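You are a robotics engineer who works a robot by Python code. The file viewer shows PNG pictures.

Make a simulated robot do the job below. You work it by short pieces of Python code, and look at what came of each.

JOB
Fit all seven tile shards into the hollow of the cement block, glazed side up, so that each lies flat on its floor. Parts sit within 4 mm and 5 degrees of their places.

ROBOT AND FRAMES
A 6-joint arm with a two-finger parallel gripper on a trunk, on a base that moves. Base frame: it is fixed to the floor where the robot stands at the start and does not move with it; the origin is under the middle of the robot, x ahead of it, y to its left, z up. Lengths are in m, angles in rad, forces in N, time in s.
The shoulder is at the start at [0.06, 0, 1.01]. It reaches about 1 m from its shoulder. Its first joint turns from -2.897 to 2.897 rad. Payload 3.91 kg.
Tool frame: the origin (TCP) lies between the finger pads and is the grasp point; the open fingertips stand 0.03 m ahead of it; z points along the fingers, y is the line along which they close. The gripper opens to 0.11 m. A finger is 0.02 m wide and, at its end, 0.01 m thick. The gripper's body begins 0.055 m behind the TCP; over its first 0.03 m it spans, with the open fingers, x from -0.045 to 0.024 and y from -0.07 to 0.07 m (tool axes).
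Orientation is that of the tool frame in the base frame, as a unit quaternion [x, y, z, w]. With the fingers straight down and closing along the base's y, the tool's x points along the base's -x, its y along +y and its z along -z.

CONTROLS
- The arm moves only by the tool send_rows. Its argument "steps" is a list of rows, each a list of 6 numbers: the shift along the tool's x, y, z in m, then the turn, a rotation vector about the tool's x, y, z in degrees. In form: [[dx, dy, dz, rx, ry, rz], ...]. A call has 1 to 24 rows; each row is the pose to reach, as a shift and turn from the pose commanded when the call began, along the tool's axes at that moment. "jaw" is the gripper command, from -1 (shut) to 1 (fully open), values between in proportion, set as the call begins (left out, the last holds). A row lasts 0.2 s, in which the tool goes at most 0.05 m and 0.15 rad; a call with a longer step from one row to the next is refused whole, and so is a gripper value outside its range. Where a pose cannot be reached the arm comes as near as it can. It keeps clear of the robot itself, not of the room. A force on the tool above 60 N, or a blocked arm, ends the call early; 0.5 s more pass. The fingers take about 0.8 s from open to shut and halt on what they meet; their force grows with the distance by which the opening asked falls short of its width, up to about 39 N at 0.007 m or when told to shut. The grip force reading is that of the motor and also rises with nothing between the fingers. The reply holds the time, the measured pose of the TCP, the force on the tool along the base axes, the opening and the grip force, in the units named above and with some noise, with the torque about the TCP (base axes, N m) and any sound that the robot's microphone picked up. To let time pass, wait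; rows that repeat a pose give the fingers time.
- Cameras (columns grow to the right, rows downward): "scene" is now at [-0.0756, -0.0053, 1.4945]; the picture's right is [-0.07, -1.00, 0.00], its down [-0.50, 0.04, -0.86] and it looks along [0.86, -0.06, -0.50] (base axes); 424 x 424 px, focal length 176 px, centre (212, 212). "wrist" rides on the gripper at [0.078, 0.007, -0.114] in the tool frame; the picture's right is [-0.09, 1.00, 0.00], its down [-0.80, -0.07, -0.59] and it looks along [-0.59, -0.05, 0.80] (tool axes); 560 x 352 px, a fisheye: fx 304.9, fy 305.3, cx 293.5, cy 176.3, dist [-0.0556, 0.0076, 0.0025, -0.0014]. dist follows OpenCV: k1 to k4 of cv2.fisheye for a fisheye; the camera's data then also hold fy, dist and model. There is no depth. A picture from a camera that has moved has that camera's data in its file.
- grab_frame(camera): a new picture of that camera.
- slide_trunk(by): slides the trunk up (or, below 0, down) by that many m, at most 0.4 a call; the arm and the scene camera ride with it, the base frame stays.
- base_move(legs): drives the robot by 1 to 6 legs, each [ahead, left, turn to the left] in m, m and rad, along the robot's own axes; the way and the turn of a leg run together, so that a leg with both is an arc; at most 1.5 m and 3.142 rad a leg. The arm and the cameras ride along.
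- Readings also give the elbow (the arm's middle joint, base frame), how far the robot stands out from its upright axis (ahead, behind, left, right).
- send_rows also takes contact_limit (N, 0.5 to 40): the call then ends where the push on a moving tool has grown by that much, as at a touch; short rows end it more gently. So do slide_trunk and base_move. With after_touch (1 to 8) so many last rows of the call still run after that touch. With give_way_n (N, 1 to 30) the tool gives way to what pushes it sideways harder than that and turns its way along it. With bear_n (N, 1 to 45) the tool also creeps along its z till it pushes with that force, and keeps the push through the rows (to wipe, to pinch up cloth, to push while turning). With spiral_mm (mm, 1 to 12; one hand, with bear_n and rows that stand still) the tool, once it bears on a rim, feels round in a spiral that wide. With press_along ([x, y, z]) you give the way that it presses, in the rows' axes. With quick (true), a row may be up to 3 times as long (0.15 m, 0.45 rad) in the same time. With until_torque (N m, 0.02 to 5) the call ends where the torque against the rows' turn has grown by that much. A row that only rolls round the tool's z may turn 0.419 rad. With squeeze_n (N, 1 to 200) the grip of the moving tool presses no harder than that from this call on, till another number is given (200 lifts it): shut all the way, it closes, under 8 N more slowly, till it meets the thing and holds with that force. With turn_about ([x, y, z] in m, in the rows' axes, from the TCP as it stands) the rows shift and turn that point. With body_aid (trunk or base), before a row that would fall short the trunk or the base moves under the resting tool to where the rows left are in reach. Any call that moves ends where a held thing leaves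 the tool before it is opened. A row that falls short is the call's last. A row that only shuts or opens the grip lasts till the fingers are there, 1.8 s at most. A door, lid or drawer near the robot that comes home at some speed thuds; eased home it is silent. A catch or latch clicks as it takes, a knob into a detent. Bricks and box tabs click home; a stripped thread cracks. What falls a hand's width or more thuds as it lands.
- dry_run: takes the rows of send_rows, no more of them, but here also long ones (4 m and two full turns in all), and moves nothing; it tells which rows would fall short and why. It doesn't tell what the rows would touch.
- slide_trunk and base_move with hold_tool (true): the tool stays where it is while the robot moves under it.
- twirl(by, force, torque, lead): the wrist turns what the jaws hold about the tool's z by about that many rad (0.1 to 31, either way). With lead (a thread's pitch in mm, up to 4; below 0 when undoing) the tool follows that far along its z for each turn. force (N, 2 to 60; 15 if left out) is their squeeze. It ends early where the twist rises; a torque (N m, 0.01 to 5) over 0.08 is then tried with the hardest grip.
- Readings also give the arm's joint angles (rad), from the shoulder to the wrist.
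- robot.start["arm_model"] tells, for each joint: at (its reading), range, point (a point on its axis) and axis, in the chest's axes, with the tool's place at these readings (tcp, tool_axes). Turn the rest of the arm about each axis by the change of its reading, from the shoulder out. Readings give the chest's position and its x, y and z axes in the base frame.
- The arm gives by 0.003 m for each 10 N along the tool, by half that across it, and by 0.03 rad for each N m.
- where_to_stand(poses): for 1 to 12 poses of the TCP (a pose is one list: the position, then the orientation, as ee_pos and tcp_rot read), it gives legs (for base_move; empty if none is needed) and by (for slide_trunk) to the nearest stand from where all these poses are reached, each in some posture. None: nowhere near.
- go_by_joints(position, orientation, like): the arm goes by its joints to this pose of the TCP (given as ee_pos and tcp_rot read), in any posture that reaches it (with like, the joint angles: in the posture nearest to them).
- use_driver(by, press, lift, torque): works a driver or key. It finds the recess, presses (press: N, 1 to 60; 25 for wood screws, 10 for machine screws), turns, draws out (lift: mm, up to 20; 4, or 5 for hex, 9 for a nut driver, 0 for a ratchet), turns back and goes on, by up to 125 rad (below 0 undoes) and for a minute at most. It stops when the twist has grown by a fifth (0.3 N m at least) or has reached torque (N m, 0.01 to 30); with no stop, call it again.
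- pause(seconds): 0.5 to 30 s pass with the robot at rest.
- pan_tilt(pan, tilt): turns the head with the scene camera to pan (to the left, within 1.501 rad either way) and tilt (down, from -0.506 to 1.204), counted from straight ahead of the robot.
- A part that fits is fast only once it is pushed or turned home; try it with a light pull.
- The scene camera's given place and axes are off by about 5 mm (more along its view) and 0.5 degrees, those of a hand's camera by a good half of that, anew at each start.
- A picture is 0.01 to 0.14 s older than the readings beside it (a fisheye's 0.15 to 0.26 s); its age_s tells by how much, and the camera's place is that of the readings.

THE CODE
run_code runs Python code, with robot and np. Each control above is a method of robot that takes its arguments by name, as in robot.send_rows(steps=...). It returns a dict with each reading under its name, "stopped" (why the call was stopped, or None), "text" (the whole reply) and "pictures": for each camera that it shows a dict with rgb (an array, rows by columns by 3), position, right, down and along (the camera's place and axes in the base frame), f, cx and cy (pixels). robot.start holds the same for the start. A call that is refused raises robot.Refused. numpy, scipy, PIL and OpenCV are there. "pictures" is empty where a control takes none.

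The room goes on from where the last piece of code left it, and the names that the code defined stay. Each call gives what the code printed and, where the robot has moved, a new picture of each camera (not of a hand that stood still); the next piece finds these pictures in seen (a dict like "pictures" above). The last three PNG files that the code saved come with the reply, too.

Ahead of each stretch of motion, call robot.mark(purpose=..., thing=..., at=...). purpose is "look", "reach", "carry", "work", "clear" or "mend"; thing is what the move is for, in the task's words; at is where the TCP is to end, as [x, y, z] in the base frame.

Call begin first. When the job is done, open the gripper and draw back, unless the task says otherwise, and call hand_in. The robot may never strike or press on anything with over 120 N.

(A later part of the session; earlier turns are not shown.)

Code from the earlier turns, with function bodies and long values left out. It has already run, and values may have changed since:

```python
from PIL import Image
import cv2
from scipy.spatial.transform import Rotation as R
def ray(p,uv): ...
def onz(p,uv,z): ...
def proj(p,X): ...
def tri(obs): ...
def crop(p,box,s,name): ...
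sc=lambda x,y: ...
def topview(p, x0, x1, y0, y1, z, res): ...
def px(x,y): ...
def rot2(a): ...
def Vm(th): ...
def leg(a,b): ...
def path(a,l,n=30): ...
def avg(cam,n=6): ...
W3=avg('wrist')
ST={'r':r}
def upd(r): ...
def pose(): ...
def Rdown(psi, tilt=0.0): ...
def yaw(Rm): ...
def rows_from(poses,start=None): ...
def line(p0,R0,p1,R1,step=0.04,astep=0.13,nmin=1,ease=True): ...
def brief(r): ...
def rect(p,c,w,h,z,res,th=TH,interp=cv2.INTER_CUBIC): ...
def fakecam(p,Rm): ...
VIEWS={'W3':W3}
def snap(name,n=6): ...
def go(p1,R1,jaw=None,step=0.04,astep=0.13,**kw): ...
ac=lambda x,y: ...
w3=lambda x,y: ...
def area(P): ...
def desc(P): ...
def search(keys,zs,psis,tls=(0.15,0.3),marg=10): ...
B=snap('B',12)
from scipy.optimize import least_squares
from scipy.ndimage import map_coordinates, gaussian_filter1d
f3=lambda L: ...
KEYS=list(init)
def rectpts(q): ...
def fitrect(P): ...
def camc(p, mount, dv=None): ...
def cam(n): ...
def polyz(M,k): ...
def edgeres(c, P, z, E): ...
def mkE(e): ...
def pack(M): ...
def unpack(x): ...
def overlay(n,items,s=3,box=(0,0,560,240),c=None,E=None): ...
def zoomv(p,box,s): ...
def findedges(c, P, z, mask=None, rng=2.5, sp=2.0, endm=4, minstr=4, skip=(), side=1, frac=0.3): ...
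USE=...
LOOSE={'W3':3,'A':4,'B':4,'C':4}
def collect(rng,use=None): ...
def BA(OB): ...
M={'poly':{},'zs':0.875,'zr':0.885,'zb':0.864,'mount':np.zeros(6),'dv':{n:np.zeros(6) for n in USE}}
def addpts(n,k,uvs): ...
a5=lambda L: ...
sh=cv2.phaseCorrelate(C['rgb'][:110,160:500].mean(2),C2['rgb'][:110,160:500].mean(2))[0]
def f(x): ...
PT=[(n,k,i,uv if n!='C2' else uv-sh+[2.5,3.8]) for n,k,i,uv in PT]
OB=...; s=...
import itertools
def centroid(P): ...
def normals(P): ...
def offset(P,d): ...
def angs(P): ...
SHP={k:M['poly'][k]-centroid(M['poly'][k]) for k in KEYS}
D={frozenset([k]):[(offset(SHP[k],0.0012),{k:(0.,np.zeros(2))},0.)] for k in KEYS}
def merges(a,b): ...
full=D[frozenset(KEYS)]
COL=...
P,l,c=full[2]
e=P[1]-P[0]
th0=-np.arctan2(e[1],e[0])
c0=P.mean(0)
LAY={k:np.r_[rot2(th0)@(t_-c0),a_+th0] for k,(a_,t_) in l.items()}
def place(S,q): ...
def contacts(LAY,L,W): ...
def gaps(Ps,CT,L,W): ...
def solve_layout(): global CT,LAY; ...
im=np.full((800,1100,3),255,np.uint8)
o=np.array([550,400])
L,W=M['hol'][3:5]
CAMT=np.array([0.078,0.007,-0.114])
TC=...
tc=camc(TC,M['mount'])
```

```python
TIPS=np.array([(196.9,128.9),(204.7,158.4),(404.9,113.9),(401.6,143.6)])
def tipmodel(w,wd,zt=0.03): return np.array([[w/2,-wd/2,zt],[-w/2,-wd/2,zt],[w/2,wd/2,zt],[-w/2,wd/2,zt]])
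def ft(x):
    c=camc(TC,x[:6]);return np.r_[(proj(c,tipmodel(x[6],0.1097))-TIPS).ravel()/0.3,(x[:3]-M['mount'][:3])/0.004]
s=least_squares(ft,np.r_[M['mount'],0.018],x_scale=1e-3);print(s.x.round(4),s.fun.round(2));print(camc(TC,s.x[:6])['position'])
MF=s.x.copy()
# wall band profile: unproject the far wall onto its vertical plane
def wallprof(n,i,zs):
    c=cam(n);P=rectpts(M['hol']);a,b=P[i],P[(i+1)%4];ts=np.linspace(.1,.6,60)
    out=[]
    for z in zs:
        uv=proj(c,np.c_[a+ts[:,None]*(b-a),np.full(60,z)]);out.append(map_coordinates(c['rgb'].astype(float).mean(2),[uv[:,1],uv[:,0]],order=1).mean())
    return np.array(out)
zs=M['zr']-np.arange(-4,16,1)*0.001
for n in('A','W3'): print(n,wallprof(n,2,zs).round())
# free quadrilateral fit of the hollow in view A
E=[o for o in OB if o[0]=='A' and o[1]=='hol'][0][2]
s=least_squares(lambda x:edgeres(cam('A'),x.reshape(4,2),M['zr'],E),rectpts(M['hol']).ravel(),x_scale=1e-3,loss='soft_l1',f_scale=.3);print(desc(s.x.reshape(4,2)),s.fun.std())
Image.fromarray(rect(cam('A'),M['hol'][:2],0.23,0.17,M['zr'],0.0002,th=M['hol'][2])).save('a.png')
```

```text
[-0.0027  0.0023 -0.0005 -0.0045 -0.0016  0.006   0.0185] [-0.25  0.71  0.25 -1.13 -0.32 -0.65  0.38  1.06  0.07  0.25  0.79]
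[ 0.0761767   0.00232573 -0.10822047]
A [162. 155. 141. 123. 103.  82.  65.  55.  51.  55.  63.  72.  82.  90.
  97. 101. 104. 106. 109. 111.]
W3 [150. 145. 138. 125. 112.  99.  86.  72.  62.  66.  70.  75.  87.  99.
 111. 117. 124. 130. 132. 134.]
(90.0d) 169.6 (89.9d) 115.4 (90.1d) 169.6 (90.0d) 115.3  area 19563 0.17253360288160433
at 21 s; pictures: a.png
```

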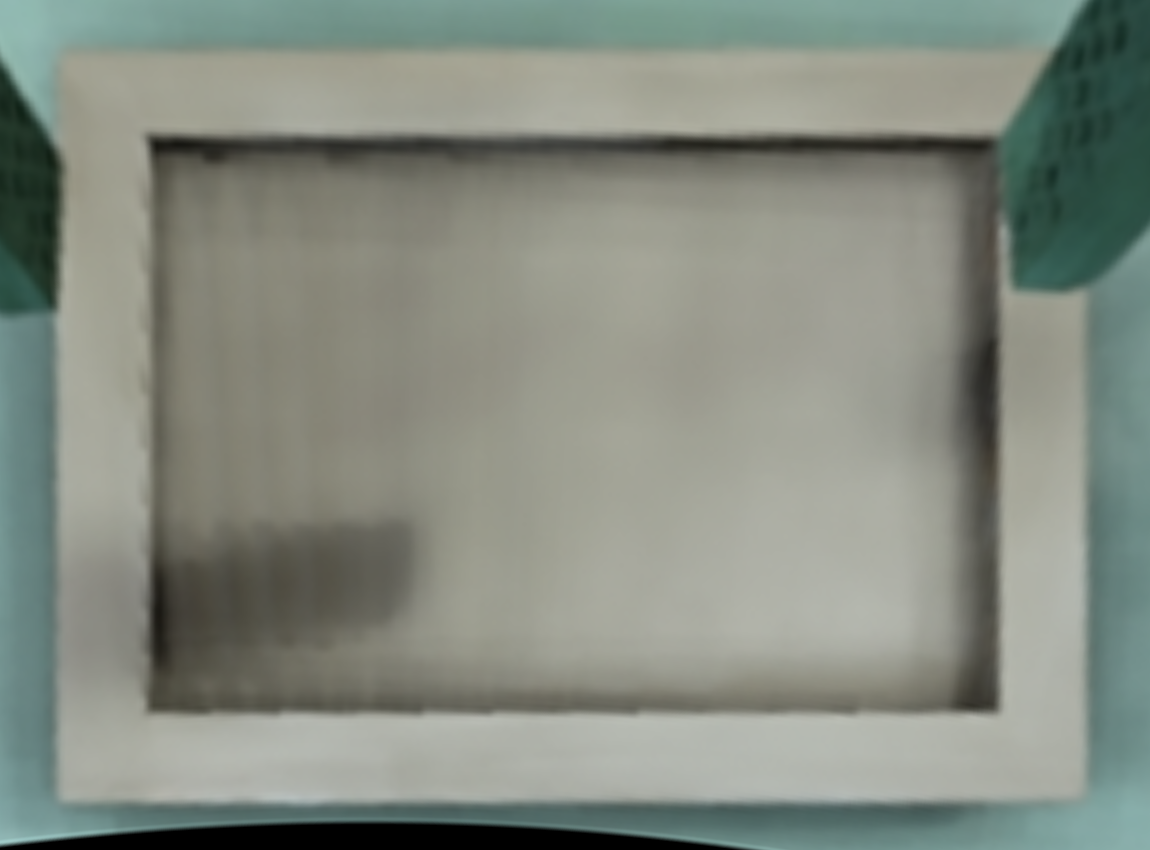

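```python
MPRI=MF[:6].copy()
def BA(OB,msig=[.002]*3+[.0005,.0005,.001]):
    def f(x):
        m=unpack(x);cs={n:camc(VIEWS[n],m['mount'],m['dv'][n]) for n in USE}
        rs=[edgeres(cs[n],*polyz(m,k),E)/0.8 for n,k,E in OB]
        rs=[np.sign(q)*np.sqrt(np.log1p(q*q*4)/4) for q in rs]
        return np.concatenate(rs+[(m['mount']-MPRI)/msig]+[m['dv'][n]/([.002]*3+[.0012]*3)/LOOSE.get(n,1) for n in USE])
    s=least_squares(f,pack(M),x_scale=1e-3,max_nfev=60)
    return unpack(s.x),s
m,s=BA(OB);M.update(m)
print(round(s.cost,1),np.round([M['zs'],M['zr'],M['zb']],4),M['mount'].round(4),M['hol'].round(4))
SHP={k:M['poly'][k]-centroid(M['poly'][k]) for k in KEYS};solve_layout()
wrap=lambda a:(a+np.pi)%(2*np.pi)-np.pi
PW=0.0185
def padspan(P,phi,x0):
    # tool y along phi; a = axis along phi-90deg.  returns min and max y of the outline inside the pad span
    y=np.array([np.cos(phi),np.sin(phi)]);a=np.array([y[1],-y[0]])
    pts=np.vstack([P[i]+np.linspace(0,1,400)[:,None]*(P[(i+1)%4]-P[i]) for i in range(4)])
    q=pts[np.abs(pts@a-x0)<=PW/2];lo,hi=q[np.argmin(q@y)],q[np.argmax(q@y)]
    return a*x0+y*(lo@y+hi@y)/2,hi@y-lo@y,lo@a,hi@a
def nang(k,i): n=normals(SHP[k])[i];return np.arctan2(n[1],n[0])
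def bis(k,i,j): return nang(k,i)+wrap(nang(k,j)+np.pi-nang(k,i))/2
def wedge(k,i,j,inset=0.0025):
    phi=bis(k,i,j);a=np.array([np.sin(phi),-np.cos(phi)])
    wide=-np.sign((normals(SHP[k])[i]+normals(SHP[k])[j])@a)
    return phi,-wide*(PW/2-inset)
G={}
phi=nang('s3',3);G['s3']=(phi,0.5*SHP['s3'][2]@np.array([np.sin(phi),-np.cos(phi)]))
G['s2']=wedge('s2',1,3);G['s5']=wedge('s5',0,2);G['s1']=wedge('s1',0,2);G['s1e']=wedge('s1',1,3)
G['s6']=wedge('s6',1,3,0.006);G['s7']=(bis('s7',0,2),0.0);G['s4']=(bis('s4',0,2),0.0)
HA=lambda:M['hol'][2]+np.pi
def goal(k): return np.r_[M['hol'][:2]+rot2(HA())@LAY[k][:2],LAY[k][2]+HA()]
im=np.full((900,1300,3),255,np.uint8);o=np.array([650,450]);tp=lambda Q:(Q*[5500,-5500]+o).astype(np.int32)
cv2.polylines(im,[tp(rectpts([0,0,0,*M['hol'][3:]]))],True,(0,0,0),1)
for k in KEYS: cv2.fillPoly(im,[tp(-place(SHP[k],LAY[k]))],COL[k]);cv2.circle(im,tuple(map(int,tp(-LAY[k][:2]))),4,(0,0,0),-1);cv2.putText(im,k,tuple(map(int,tp(-LAY[k][:2]))),0,.9,(0,0,0),2)
for g,(phi,x0) in G.items():
    k=g[:2];c,w,la,ha=padspan(SHP[k],phi,x0);gl=goal(k);rot=wrap(gl[2]);psi=wrap(phi-np.pi/2)
    pk=centroid(M['poly'][k])+c;pl=place(c,gl)
    print(g,'width',round(w*1000,1),'contacts',round(la*1000,1),round(ha*1000,1),'pick',pk.round(3),'place',pl.round(3),'psi pick/place',[(round(p%(2*np.pi),2),round((p+rot)%(2*np.pi),2)) for p in (psi,psi+np.pi)])
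    y=np.array([np.cos(phi),np.sin(phi)])
    for sg in(-1,1): cv2.polylines(im,[tp(-place(rectpts([*(c+sg*y*(w/2+.005)),phi,.01,PW]),LAY[k]))],True,(0,140,0),2)
Image.fromarray(im).save('a.png')
```

```text
51.4 [0.8732 0.884  0.8617] [-0.003   0.0017 -0.001  -0.0045 -0.0017  0.006 ] [ 0.6836 -0.1083  0.1857  0.1697  0.1153]
gap, wall gap [1.65948704 1.78395373] rms 0.28315348343021624 0.7966177923167049
s3 width 40.4 contacts 5.8 11.5 pick [ 1.017 -0.122] place [ 0.693 -0.116] psi pick/place [(np.float64(4.33), np.float64(2.31)), (np.float64(1.19), np.float64(5.45))]
s2 width 47.4 contacts -2.4 -2.5 pick [ 1.135 -0.042] place [ 0.635 -0.116] psi pick/place [(np.float64(1.03), np.float64(0.08)), (np.float64(4.17), np.float64(3.22))]
s5 width 37.4 contacts 2.4 2.4 pick [ 1.217 -0.235] place [ 0.744 -0.068] psi pick/place [(np.float64(0.26), np.float64(4.71)), (np.float64(3.4), np.float64(1.57))]
s1 width 32.0 contacts 2.3 2.5 pick [ 0.977 -0.035] place [ 0.631 -0.077] psi pick/place [(np.float64(0.44), np.float64(0.04)), (np.float64(3.58), np.float64(3.18))]
s1e width 79.2 contacts 2.5 2.5 pick [ 0.981 -0.04 ] place [ 0.632 -0.082] psi pick/place [(np.float64(1.95), np.float64(1.56)), (np.float64(5.1), np.float64(4.7))]
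s6 width 35.3 contacts 5.9 6.0 pick [ 1.102 -0.24 ] place [ 0.648 -0.154] psi pick/place [(np.float64(0.62), np.float64(0.23)), (np.float64(3.76), np.float64(3.37))]
s7 width 57.8 contacts -9.2 -9.2 pick [ 1.001 -0.265] place [ 0.743 -0.128] psi pick/place [(np.float64(5.46), np.float64(4.91)), (np.float64(2.32), np.float64(1.77))]
s4 width 50.1 contacts 9.2 9.1 pick [ 1.208 -0.138] place [ 0.699 -0.073] psi pick/place [(np.float64(5.01), np.float64(4.53)), (np.float64(1.87), np.float64(1.39))]
at 21 s; pictures: a.png
```

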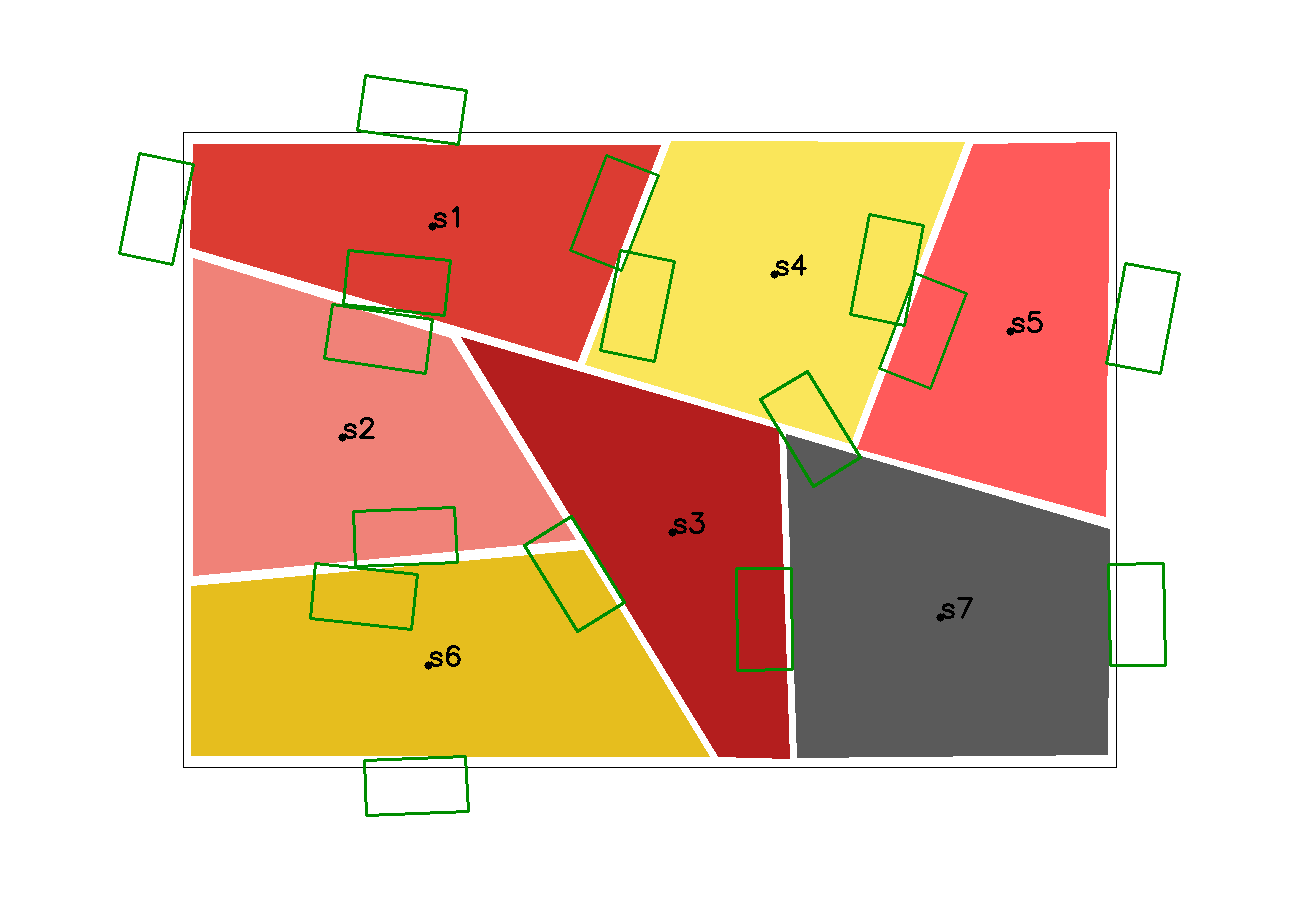

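```python
ZT=0.03
def jaw_for(w): return float(np.clip(2*w/0.11-1,-1,1))
def curve(p1,R1,h0=0.0,h1=0.0,dpsi=None,step=0.04,astep=0.135,start=None,r0=0.0,r1=1.0,nmin=3):
    p0,R0=start or pose();p1=np.array(p1,float);z=np.array([0,0,1.])
    s=np.linspace(0,1,600)
    c1=p0+z*h0 if h0 else p0+(p1-p0)/3;c2=p1+z*h1 if h1 else p1-(p1-p0)/3
    P=((1-s)**3)[:,None]*p0+(3*s*(1-s)**2)[:,None]*c1+(3*s*s*(1-s))[:,None]*c2+(s**3)[:,None]*p1
    a=np.clip((s-r0)/(r1-r0),0,1);a=0.5*a+0.5*a*a*(3-2*a) if (r0>0 or r1<1) else a
    rv=(R0.inv()*R1).as_rotvec();ang=np.linalg.norm(rv)
    cost=np.r_[0,np.cumsum(np.maximum(np.linalg.norm(np.diff(P,axis=0),axis=1)/step,np.diff(a)*ang/astep))]
    tot=cost[-1]
    for n in range(nmin,60):
        k=np.arange(n);v=np.minimum(1,np.minimum((k+1)/3.0,(n-k)/3.5))
        if v.sum()>=tot: break
    u=np.interp(np.cumsum(v)/v.sum()*tot,cost,s)
    return [(np.array([np.interp(t,s,P[:,i]) for i in range(3)]),R0*R.from_rotvec(rv*np.interp(t,s,a))) for t in u]
def run(poses,**kw):
    assert len(poses)<=24,len(poses)
    r=upd(robot.send_rows(steps=rows_from(poses),**kw));brief(r);return r
def settle(name,n=10):
    r=upd(robot.pause(seconds=0.5));p=snap(name,n);p0,R0=pose()
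    print(name,'tcp',p0,'psi',round(yaw(R0),4),'z-axis',R0.as_matrix()[:,2].round(4),'w',r['width'],'F',r.get('mean force'),'cam in tool',R0.inv().apply(p['position']-p0).round(4))
    return p
def grasp_plan(g,psi_near):
    k=g[:2];phi,x0=G[g];c,w,_,_=padspan(SHP[k],phi,x0)
    psi=min((phi-np.pi/2+j*np.pi for j in range(-3,4)),key=lambda p:abs(p-psi_near))
    return centroid(M['poly'][k])+c,psi,w
pk,psi,w=grasp_plan('s3',4.33)
tgt=np.r_[pk,M['zs']+ZT+0.025]
ps=curve(tgt,Rdown(psi),h1=0.04,astep=0.142)
print(len(ps),robot.dry_run(steps=rows_from(ps))['text'])
robot.mark(purpose="reach",thing="pointed red tile shard",at=[float(v) for v in tgt-[0,0,0.03]])
run(ps,jaw=jaw_for(w+0.026))
p=settle('g3')
M['dv']['g3']=np.zeros(6)
Image.fromarray(overlay('g3',[polyz(M,k) for k in KEYS+['brd']])).save('a.png')
```

```text
22 every row is in reach
{'stopped': None, 't': 25.7, 'ee_pos': [1.018, -0.1214, 0.9268], 'tcp_rot': [0.827, 0.562, 0.001, -0.001], 'contact_force': [0.4, 0.1, -0.2], 'width': 0.0662, 'gripper_force': 0.1, 'joint angles': [0.145, 0.742, 0.0, 1.372, -0.002, 1.021, -2.641]}
["joints allow a turn about the tool's z of: [5.585, -0.349]"]
g3 tcp [ 1.0181 -0.1213  0.9268] psi -1.9506 z-axis [-0.0011  0.0017 -1.    ] w 0.0662 F [-0.05, -0.16, 0.24] cam in tool [ 0.0782  0.0049 -0.1116]
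at 26 s; pictures: scene, wrist, a.png
```

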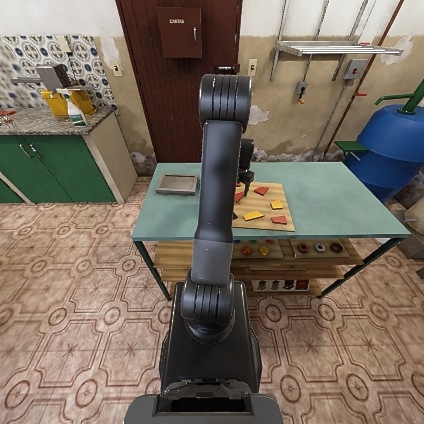

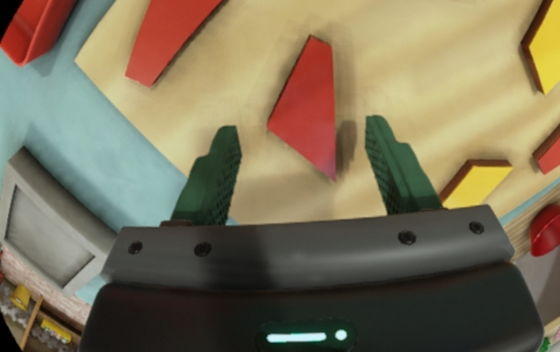

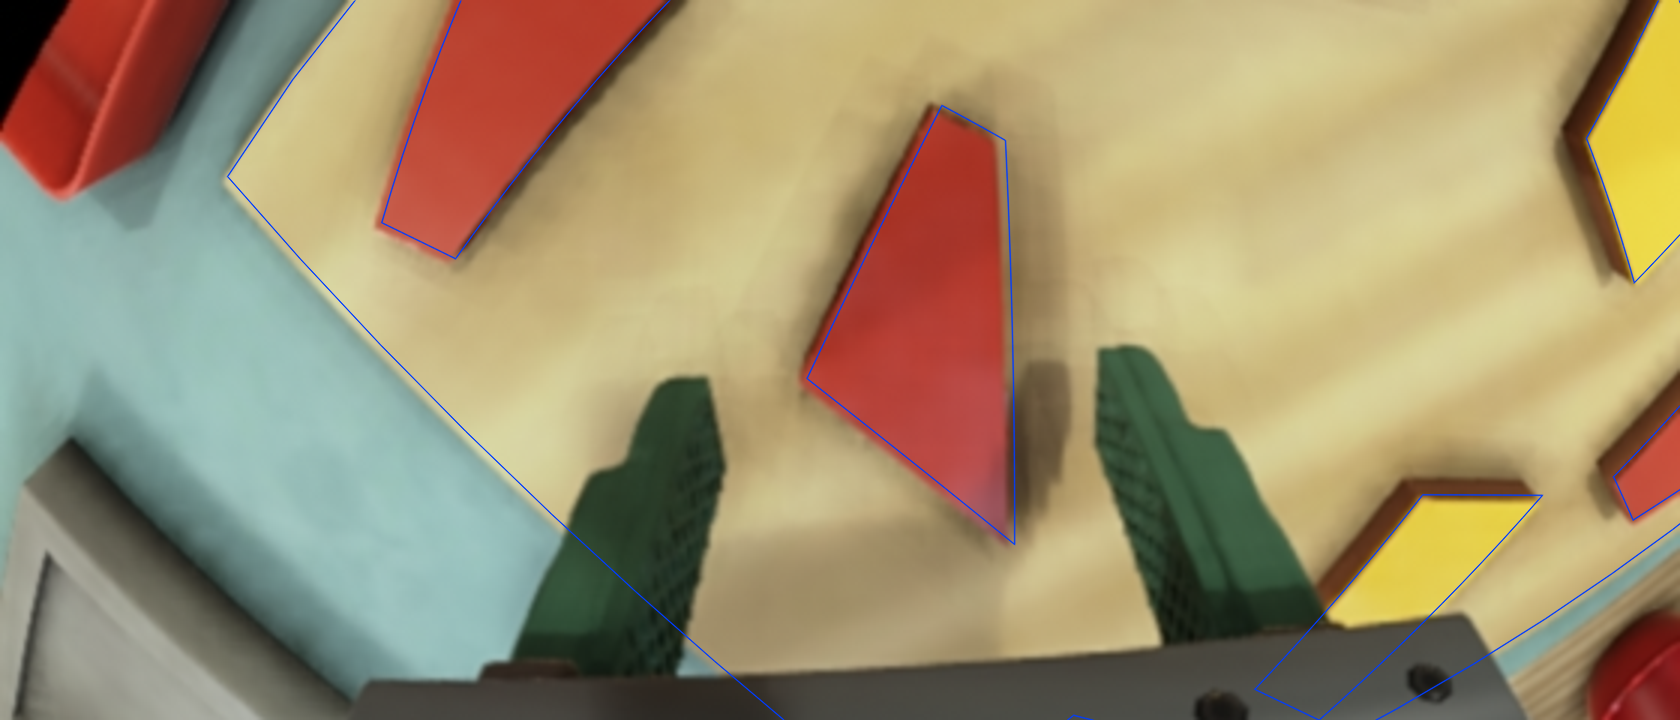

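```python
def toolcam(): return camc(TC,MF[:6])
def gmask(w):
    m=np.zeros((352,560),np.uint8);c=toolcam()
    cv2.fillPoly(m,[np.array([(60,352),(100,250),(112,222),(183,224),(300,217),(432,207),(494,200),(510,215),(560,330),(560,352)])],1)
    for sg in(-1,1):
        for (za,zb,xa,xb,ta,tb) in((0.03,-0.005,.0093,.0105,.009,.011),(0.0,-0.06,.011,.016,.018,.022)):
            pts=np.array([[sx*x,sg*(w/2+t*j),z] for z,x,t in((za,xa,ta),(zb,xb,tb)) for sx in(-1,1) for j in(0,1)])
            cv2.fillConvexPoly(m,cv2.convexHull(np.round(proj(c,pts)).astype(np.int32)),1)
    return m
def mkDT(w): return cv2.distanceTransform(1-np.pad(gmask(w),1,constant_values=1),cv2.DIST_L2,5)[1:-1,1:-1]
g3=VIEWS['g3'];g3['DT']=mkDT(g3['width'])
im=g3['rgb'].copy();im[gmask(g3['width'])>0]//=2;im[gmask(g3['width'])>0]+=np.array([80,0,80],np.uint8)
Image.fromarray(im).resize((1120,704)).save('a.png')
print(proj(toolcam(),tipmodel(MF[6],0.0662)))
Image.fromarray(np.hstack([np.array(Image.fromarray(g3['rgb']).crop(b).resize((720,840),Image.BICUBIC)) for b in ((200,110,260,180),(345,100,405,170))])).save('b.png')
def fitview(n,ks,rngs=(5,3,2),pri=(.004,.003)):
    for rng in rngs:
        ob=collect(rng,{n:ks})
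        def f(x):
            c=camc(VIEWS[n],M['mount'],x)
            q=np.concatenate([edgeres(c,*polyz(M,k),E) for _,k,E in ob])/0.8
            return np.r_[np.sign(q)*np.sqrt(np.log1p(q*q*4)/4),x/([pri[0]]*3+[pri[1]]*3)]
        s=least_squares(f,M['dv'].get(n,np.zeros(6)),x_scale=1e-3);M['dv'][n]=s.x
    print(n,'dv',s.x.round(4),'n',len(s.fun),'cost',round(s.cost,1))
USE['g3']=['s1','s2','s3','s5','s6','brd','hol','out']
fitview('g3',USE['g3'])
def refit(rngs=(2,1.5)):
    global OB,SHP
    for rng in rngs:
        OB=collect(rng);m,s=BA(OB);dv=M['dv'];dv.update(m['dv']);M.update(m);M['dv']=dv
    print(len(s.fun),round(s.cost,1),np.round([M['zs'],M['zr'],M['zb']],4),M['mount'].round(4),M['hol'].round(4))
    for n in USE: print(n,M['dv'][n].round(4))
    SHP={k:M['poly'][k]-centroid(M['poly'][k]) for k in KEYS}
    for k in KEYS: print(k,desc(M['poly'][k]))
    solve_layout()
refit()
Image.fromarray(overlay('g3',[polyz(M,k) for k in USE['g3']],box=(0,0,560,300))).save('c.png')
```

```text
[[235.90301586 124.62272374]
 [242.04859221 154.73335456]
 [365.11856268 115.02752821]
 [364.05035997 145.9652752 ]]
g3 dv [-0.0006  0.0058 -0.0005  0.0027 -0.     -0.0014] n 506 cost 32.4
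2826 75.3 [0.874  0.8848 0.8625] [-0.0038  0.0007 -0.0027 -0.0042 -0.0017  0.0058] [ 0.6828 -0.1086  0.1873  0.1693  0.1151]
W3 [ 0.0004  0.0012 -0.0019 -0.0003  0.0011  0.0007]
A [ 0.0019  0.0024 -0.0005 -0.0015 -0.0001  0.0001]
B [ 0.0007  0.0003 -0.      0.0023 -0.0005  0.0004]
C [-0.0001 -0.0013  0.0156 -0.0033  0.0041 -0.0002]
C2 [ 0.0001  0.0004 -0.     -0.0008 -0.0002  0.0006]
g3 [ 0.0006  0.003   0.      0.001  -0.0001 -0.0007]
s1 (68.8d) 84.8 (92.0d) 19.1 (104.3d) 73.0 (94.8d) 42.5  area 2359
s2 (63.5d) 43.0 (139.2d) 49.0 (72.6d) 57.7 (84.7d) 69.7  area 2690
s3 (116.4d) 12.3 (93.1d) 58.8 (108.0d) 59.4 (42.4d) 89.5  area 2153
s4 (94.3d) 58.5 (69.4d) 53.4 (110.9d) 43.5 (85.3d) 50.4  area 2553
s5 (75.2d) 68.1 (88.4d) 24.5 (112.1d) 59.2 (84.3d) 46.7  area 2211
s6 (58.6d) 44.0 (115.9d) 71.7 (95.1d) 30.7 (90.4d) 94.1  area 2861
s7 (90.9d) 40.9 (106.0d) 61.1 (71.7d) 58.6 (91.4d) 56.4  area 2853
gap, wall gap [1.60711621 1.77488741] rms 0.2781213227999971 0.6370316119102084
at 26 s; pictures: a.png, b.png, c.png
```

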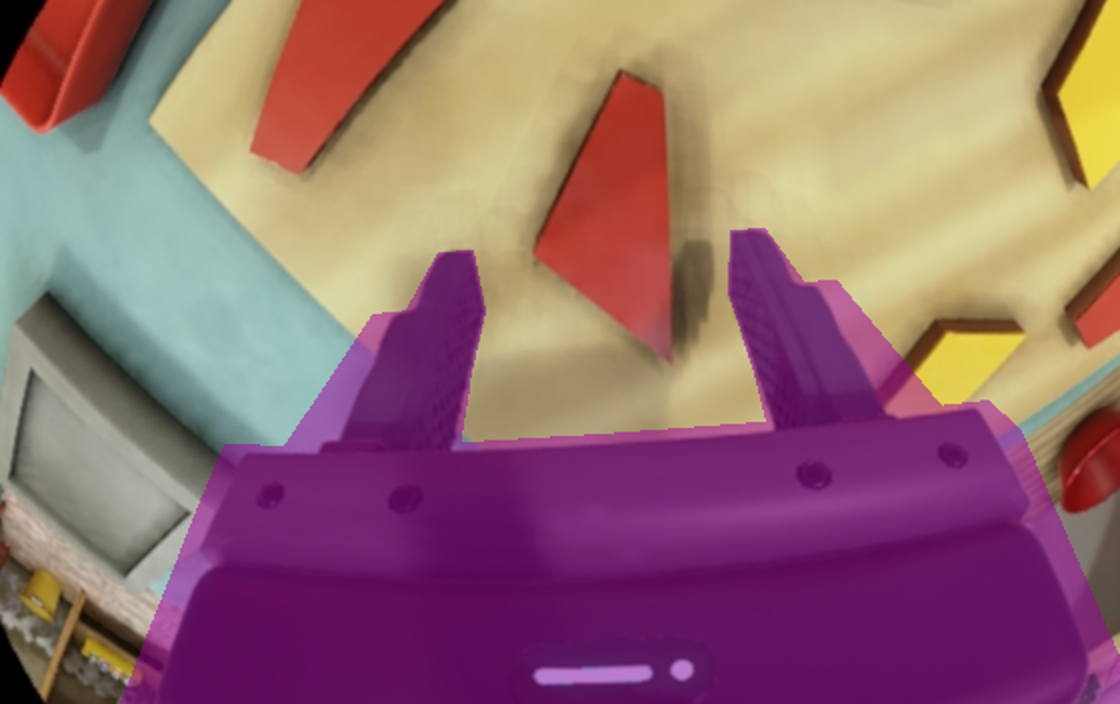

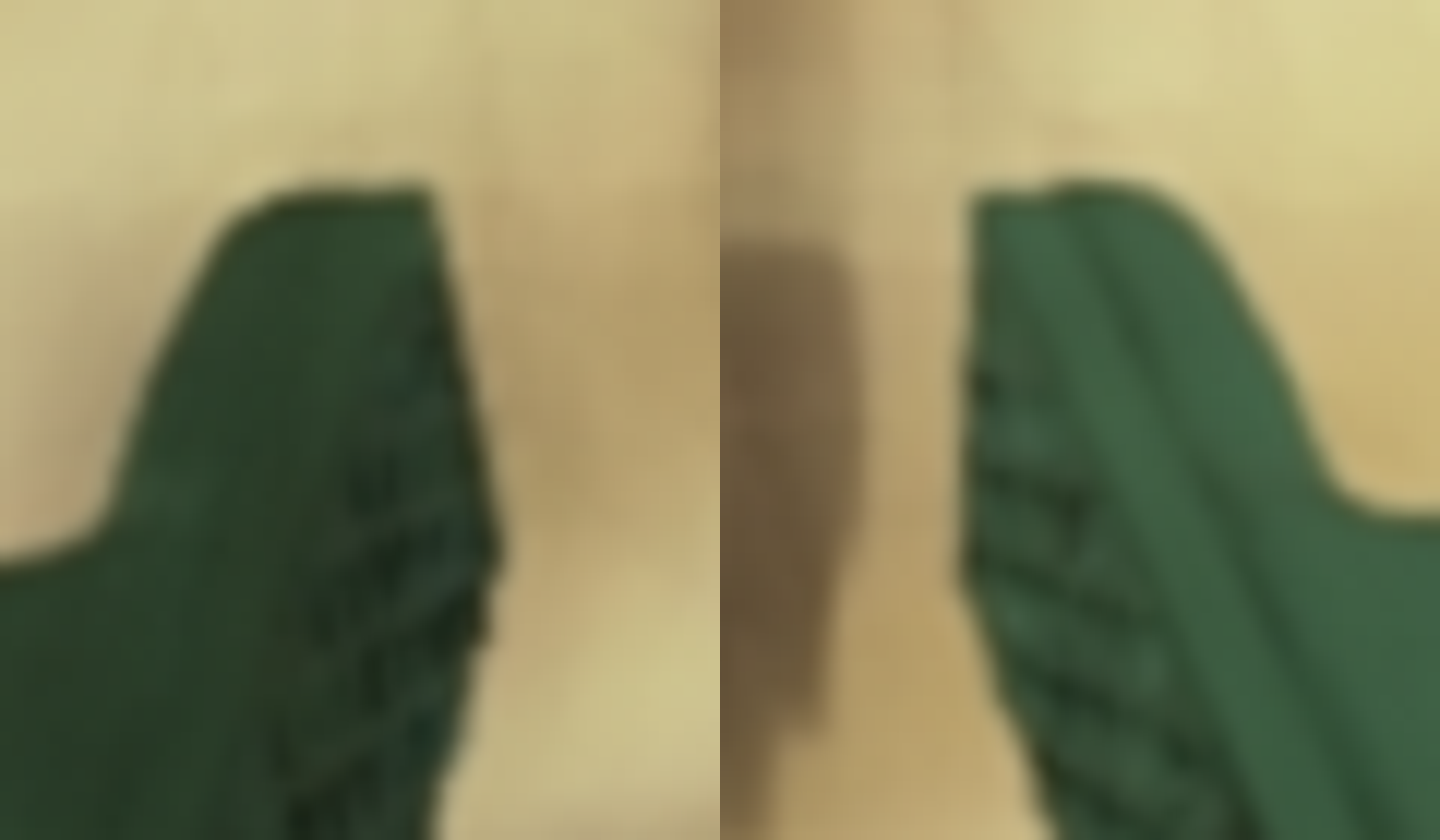

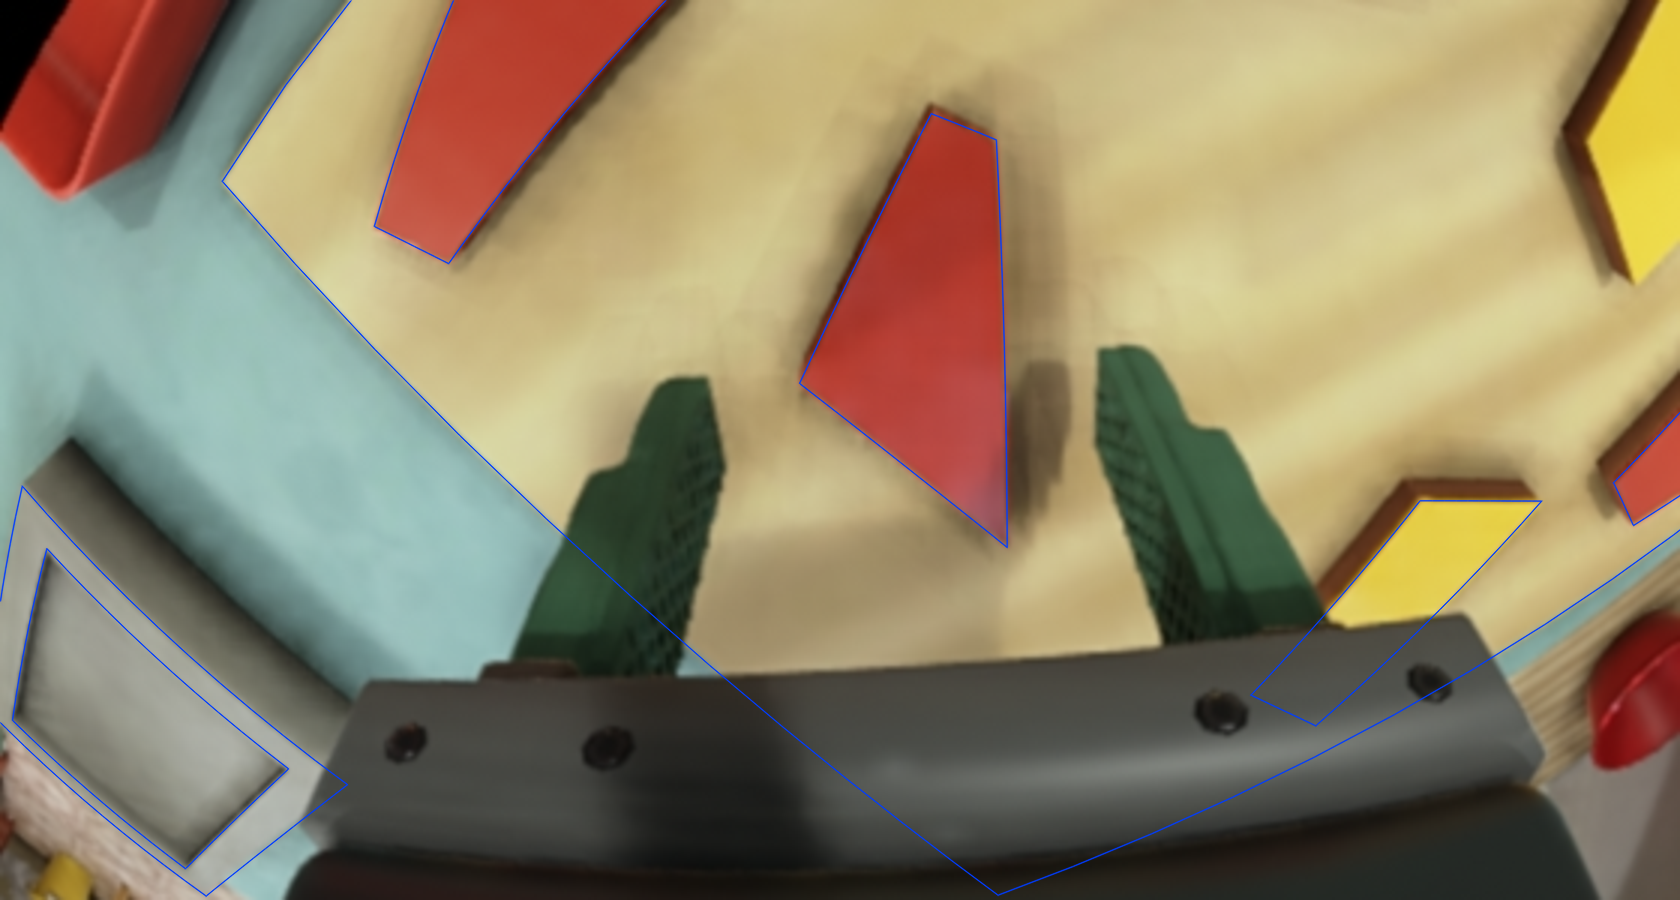

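```python
TIPS2=np.array([(235.75,124.9),(241.6,155.75),(365.5,115.3),(364.3,147.4)])
def ft(x):
    c=camc(TC,x[:6]);return np.r_[(proj(c,tipmodel(x[6],0.1097+x[7]))-TIPS).ravel()/0.4,(proj(c,tipmodel(x[6],0.0662+x[7]))-TIPS2).ravel()/0.4,(x[:3]-M['mount'][:3])/0.002,x[7]/0.0007]
s=least_squares(ft,np.r_[MF[:7],0],x_scale=1e-3);print(s.x.round(4),s.fun.round(1));MF=s.x.copy();print(toolcam()['position']);MPRI=MF[:6].copy()
def toolpose(n):
    # pose of the finger frame in the model's world, from the fitted camera of view n
    c=cam(n);t=toolcam();Rc=np.stack([c['right'],c['down'],c['along']],1);Rt=np.stack([t['right'],t['down'],t['along']],1)
    Rw=Rc@Rt.T;return c['position']-Rw@t['position'],R.from_matrix(Rw)
def reltgt(n,p1,R1):
    # target in the model's world -> target in the robot's readings, by the same relative move
    pv,Rv=toolpose(n);pr,Rr=VIEWS[n]['tcp']
    return pr+(np.array(p1)-pv),R.from_rotvec([0,0,wrap(yaw(R1)-yaw(Rv))])*Rdown(yaw(Rr))
pv,Rv=toolpose('g3');print(pv,yaw(Rv),Rv.as_matrix()[:,2],g3['tcp'][0])
def setG():
    phi=nang('s3',3);G['s3']=(phi,0.5*SHP['s3'][2]@np.array([np.sin(phi),-np.cos(phi)]))
    G['s2']=wedge('s2',1,3);G['s5']=wedge('s5',0,2);G['s1']=wedge('s1',0,2);G['s1e']=wedge('s1',1,3)
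    G['s6']=wedge('s6',1,3,0.006);G['s7']=(bis('s7',0,2),0.0);G['s4']=(bis('s4',0,2),0.0)
setG()
pk,psi,w=grasp_plan('s3',4.33)
t1,R1=reltgt('g3',np.r_[pk,M['zs']+ZT-0.0055],Rdown(psi));print(t1,yaw(R1),w,rows_from([(t1,R1)]))
# thickness from the visible side faces
def sideprof(n,k,i,zs,t0=.25,t1=.75):
    c=cam(n);P=M['poly'][k];a,b=P[i],P[(i+1)%4];ts=np.linspace(t0,t1,40);out=[]
    for z in zs:
        uv=proj(c,np.c_[a+ts[:,None]*(b-a),np.full(40,z)]);out.append([map_coordinates(c['rgb'][...,ch].astype(float),[uv[:,1],uv[:,0]],order=1).mean() for ch in range(3)])
    return np.array(out)
zs=M['zs']-np.arange(-3,17)*0.001
for k,i in(('s6',0),('s2',0),('s2',1),('s2',2)): print(k,i,sideprof('g3',k,i,zs)[:,1].round())
```

```text
[-0.0037  0.0009 -0.0017 -0.0042 -0.0019  0.0054  0.0189  0.0005] [-0.5  0.7  0.2  0.4  0.1  0.1  0.4  2.6 -0.3 -0.4  0.7 -1.2 -0.4 -0.2
 -0.2 -1.9  0.1  0.1  0.5  0.6]
[ 0.07674119  0.0026218  -0.10852938]
[ 1.01708487 -0.12108274  0.92360456] -1.9481149381132987 [-2.79815563e-03  9.85479352e-04 -9.99995600e-01] [ 1.0181 -0.1213  0.9268]
[ 1.01702485 -0.12170568  0.90169398] -1.951196268069523 0.040027665381382915 [[-0.0008035370999367952, -0.0008065569117958398, 0.02510650773473594, -0.09487159879892565, -0.06423856289293899, 0.03343685084381944]]
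s6 0 [209. 204. 179. 139.  99.  69.  62.  60.  59.  59.  57.  57.  62.  77.
  95. 109. 115. 118. 120. 123.]
s2 0 [0. 0. 0. 0. 0. 0. 0. 0. 0. 0. 0. 0. 0. 0. 0. 0. 0. 0. 0. 0.]
s2 1 [0. 0. 0. 0. 0. 0. 0. 0. 0. 0. 0. 0. 0. 0. 0. 0. 0. 0. 0. 0.]
s2 2 [0. 0. 0. 0. 0. 0. 0. 0. 0. 0. 0. 0. 0. 0. 0. 0. 0. 0. 0. 0.]
at 26 s; pictures: none, as the robot has not moved
```

```python
robot.mark(purpose="reach",thing="pointed red tile shard",at=[float(v) for v in t1])
run(curve(t1,R1,step=0.012,nmin=4))
r=upd(robot.send_rows(steps=[[0,0,0,0,0,0]],jaw=-1,squeeze_n=14));print(r['text'])
p=settle('h3');p['DT']=mkDT(p['width'])
crop(p,(200,10,400,230),5,'a.png')
```

```text
{'stopped': None, 't': 27.4, 'ee_pos': [1.015, -0.1224, 0.8984], 'tcp_rot': [0.828, 0.561, 0.0, -0.001], 'contact_force': [0.9, 0.7, 0.7], 'width': 0.0662, 'gripper_force': 0.0, 'joint angles': [0.143, 0.782, 0.0, 1.388, 0.0, 0.969, -2.639]}
["joints allow a turn about the tool's z of: [5.585, -0.349]"]
t: 30.2
ee_pos: [1.0169, -0.1215, 0.9]
tcp_rot: [0.828, 0.561, 0.0, -0.001]
contact_force: [-2.8, -0.2, 3.3]
mean force: [-0.12, 0.06, 0.33]
ft_torque: [0.06, 0.01, -0.02]
width: 0.0397
gripper_force: 11.5
joint angles: [0.143, 0.78, 0.0, 1.388, -0.002, 0.97, -2.637]
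elbow: [0.9872, -0.4012, 1.349]
joints allow a turn about the tool's z of: [5.585, -0.349]
trunk travel left (down, up): [-0.425, 0.115]
robot x, y, heading: [1.035, -0.7173, 1.844]
stands out: [0.667, 0.28, 0.28, 0.28]
chest position: [1.0348, -0.7214, 1.0101]
chest axes: [[-0.2653, 0.9642, -0.0013], [-0.9642, -0.2653, 0.0003], [-0.0001, 0.0013, 1.0]]
head pan, tilt: [-0.002, 0.801]
h3 tcp [ 1.0169 -0.1215  0.9   ] psi -1.9506 z-axis [-0.0011  0.0017 -1.    ] w 0.0397 F [-0.46, 0.05, 2.03] cam in tool [ 0.0772  0.0049 -0.1147]
at 31 s; pictures: scene, wrist, a.png
```

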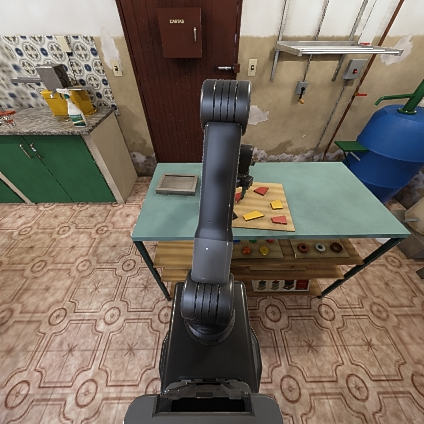

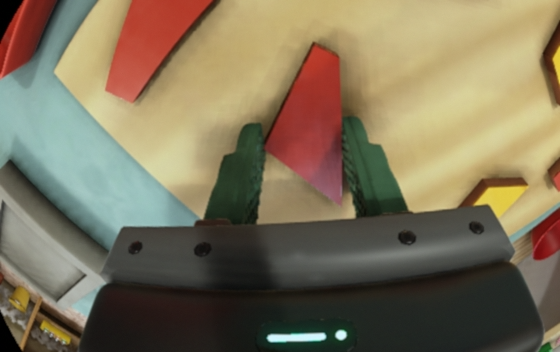

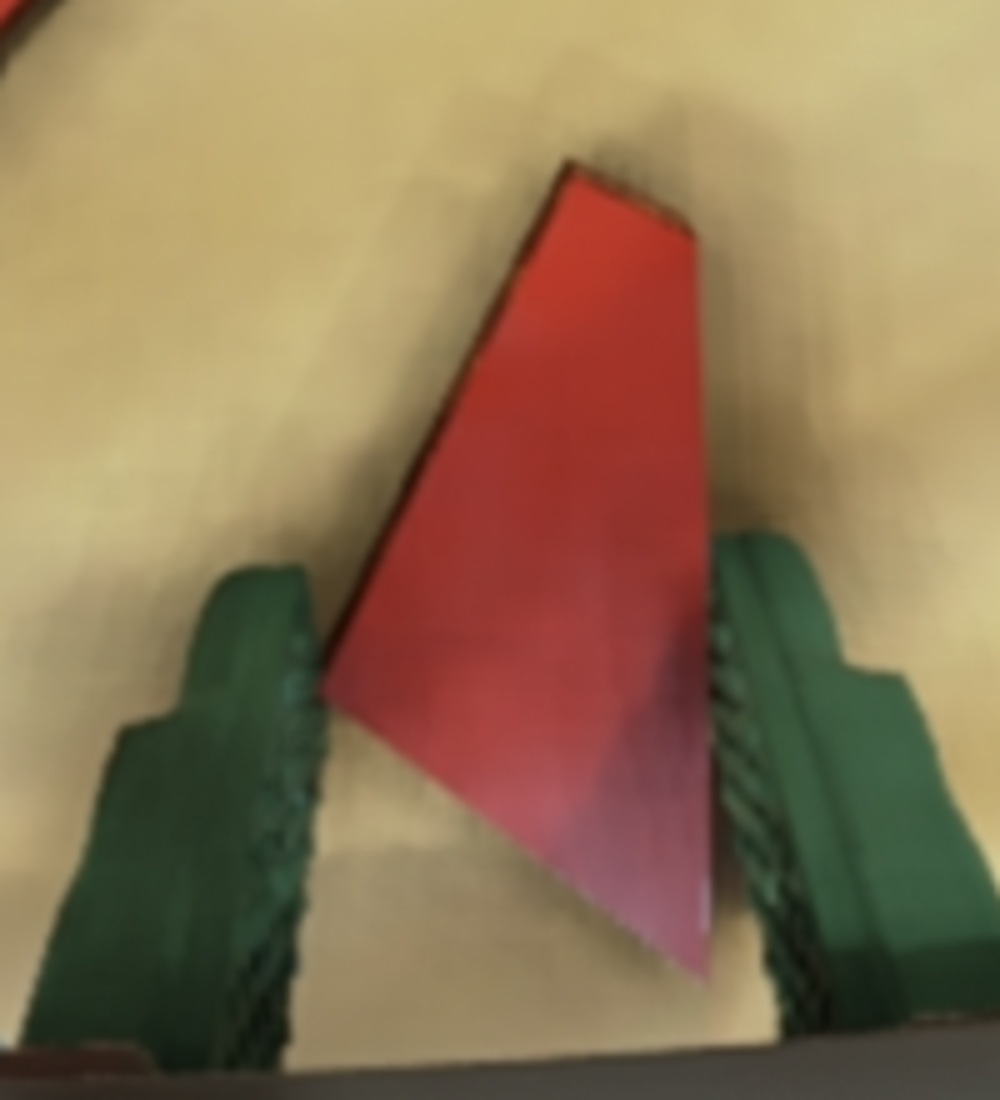

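```python
def heldpoly(k,h):
    # h = x,y,yaw,z,tiltx,tilty of the top face in the finger frame (seen from above: tool y is mirrored)
    Q=SHP[k]@rot2(h[2]).T
    X=np.c_[-Q[:,0],Q[:,1],np.zeros(4)]
    return R.from_rotvec([h[4],h[5],0]).apply(X)+[h[0],h[1],h[3]]
def held_guess(k,q,pv,Rv,z):
    c=Rv.inv().apply(np.r_[q[:2],z]-pv);return np.array([c[0],c[1],q[2]-yaw(Rv),c[2],0,0])
def fitheld(n,k,h,rngs=(4,2.5,1.5),tsig=0.03):
    c=dict(toolcam(),rgb=VIEWS[n]['rgb']);h=np.array(h,float)
    for rng in rngs:
        E=mkE(findedges(c,heldpoly(k,h),None,mask=VIEWS[n]['DT']+2,rng=rng,sp=1.5))
        def f(x):
            q=edgeres(c,heldpoly(k,x),None,E)/0.8
            return np.r_[np.sign(q)*np.sqrt(np.log1p(q*q*4)/4),x[4:]/tsig]
        s=least_squares(f,h,x_scale=[1e-3,1e-3,.02,1e-3,.02,.02]);h=s.x
    print(n,k,'held x,y mm',(h[:2]*1000).round(2),'yaw',round(wrap(h[2]),4),'grip depth mm',round((ZT-h[3])*1000,2),'tilt deg',np.degrees(h[4:]).round(2),'n',np.bincount(E['i'],minlength=4),'rms',round(edgeres(c,heldpoly(k,h),None,E).std(),2))
    return h
fitview('h3',['s1','s2','s5','s6','brd','hol','out'])
pv2,Rv2=toolpose('h3');print(pv2,pv2-pv,yaw(Rv2),Rv2.as_matrix()[:,2])
h0=held_guess('s3',np.r_[centroid(M['poly']['s3']),0],pv2,Rv2,M['zs']);print(h0)
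H={};H['s3']=fitheld('h3','s3',h0);fitheld('h3','s3',h0,tsig=0.001)
Image.fromarray(overlay('h3',[(heldpoly('s3',H['s3']),None)],s=5,box=(200,10,400,230),c=dict(toolcam(),rgb=VIEWS['h3']['rgb']))).save('a.png')
def tool_for(k,h,q):
    # finger-frame x,y and psi that put the held shard on planar pose q
    psi=q[2]-h[2];return q[:2]-Rdown(psi).apply([h[0],h[1],0])[:2],psi
print(tool_for('s3',H['s3'],goal('s3')))
```

```text
h3 dv [-0.0009  0.0023  0.0002  0.0018  0.0009 -0.0014] n 320 cost 13.9
[ 1.01642368 -0.12109358  0.89910276] [-6.61195572e-04 -1.08345264e-05 -2.45018037e-02] -1.9475968569681954 [-0.0022618   0.00129579 -0.9999966 ]
[0.00243569 0.00588518 1.94759686 0.02509003 0.         0.        ]
h3 s3 held x,y mm [2.8  5.94] yaw 1.9553 grip depth mm 5.4 tilt deg [-1.73 -0.43] n [13 67 58 62] rms 0.31
h3 s3 held x,y mm [2.93 5.96] yaw 1.955 grip depth mm 5.42 tilt deg [-0.01 -0.01] n [13 67 58 61] rms 0.38
(array([ 0.6922055 , -0.11667311]), np.float64(2.300325415111364))
at 31 s; pictures: a.png
```

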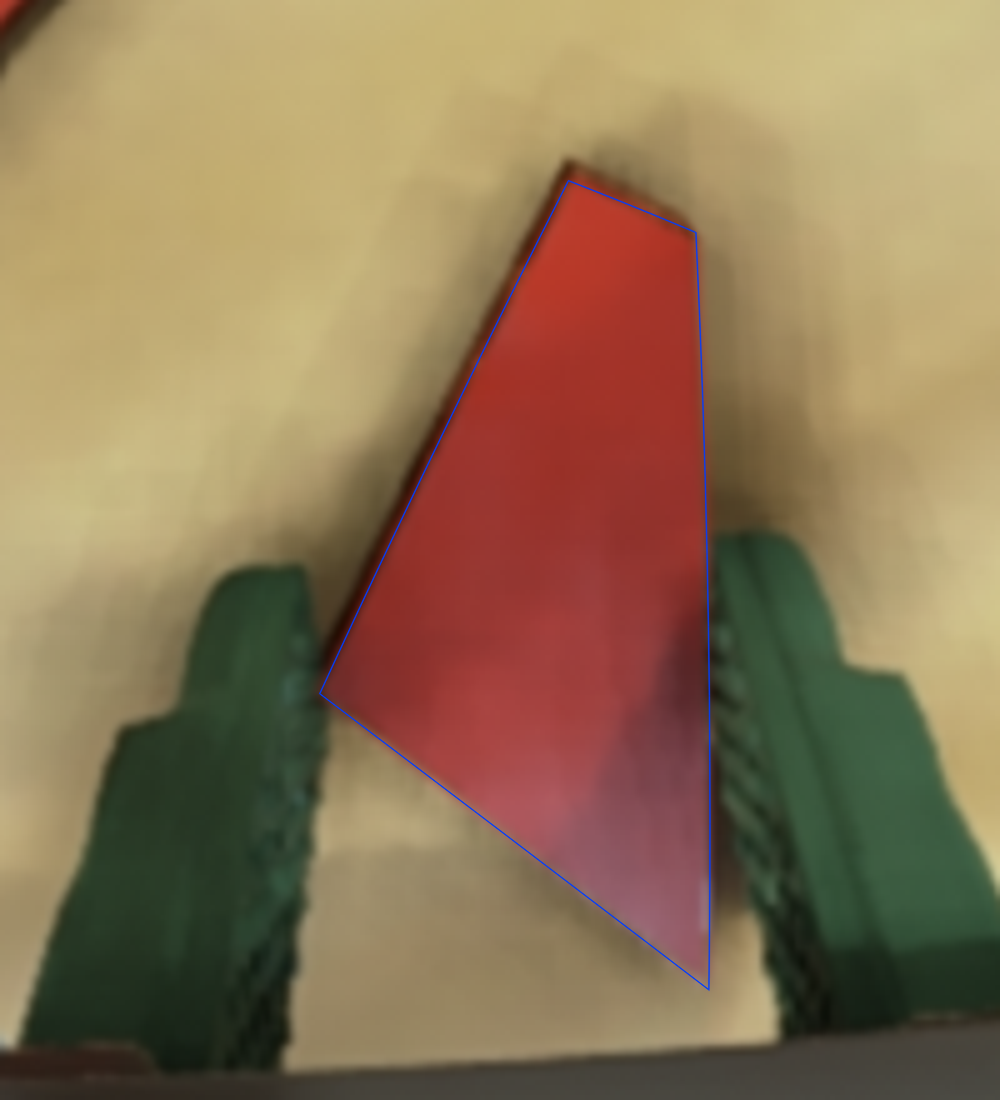

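```python
THK=0.0115
def pose():
    return ST['est']
def readpose():
    r=ST['r']; return np.array(r['ee_pos'],float),R.from_quat(r['tcp_rot'])
def run(poses,**kw):
    assert len(poses)<=24,len(poses)
    r=upd(robot.send_rows(steps=rows_from(poses),**kw));brief(r)
    ST['est']=poses[-1] if not r['stopped'] else readpose()
    return r
def settle(name,n=10):
    r=upd(robot.pause(seconds=0.5));p=snap(name,n);p['DT']=mkDT(r['width']);p0,R0=readpose();p['read']=(p0,R0)
    print(name,'read',p0,'est',pose()[0].round(4),'psi',round(yaw(R0),4),'w',r['width'],'F',r.get('mean force'),'grip',r['gripper_force'])
    return p
ST['est']=(pv2,Rv2)
xy,psi=tool_for('s3',H['s3'],goal('s3'))
tgt=np.r_[xy,M['zr']+0.006+THK+H['s3'][3]]
ps=curve(tgt,Rdown(psi),h0=0.09,h1=0.06,r0=0.08,r1=0.95,astep=0.142)
print(len(ps),np.round([p for p,_ in ps],3).tolist(),robot.dry_run(steps=rows_from(ps))['text'])
```

```text
18 [[1.014, -0.121, 0.912], [1.002, -0.121, 0.929], [0.982, -0.121, 0.943], [0.96, -0.12, 0.952], [0.938, -0.12, 0.958], [0.915, -0.12, 0.963], [0.893, -0.119, 0.966], [0.87, -0.119, 0.968], [0.847, -0.119, 0.969], [0.825, -0.118, 0.97], [0.802, -0.118, 0.969], [0.78, -0.118, 0.967], [0.759, -0.118, 0.964], [0.738, -0.117, 0.959], [0.718, -0.117, 0.953], [0.703, -0.117, 0.945], [0.695, -0.117, 0.936], [0.692, -0.117, 0.927]] every row is in reach
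at 31 s; pictures: scene, wrist
```

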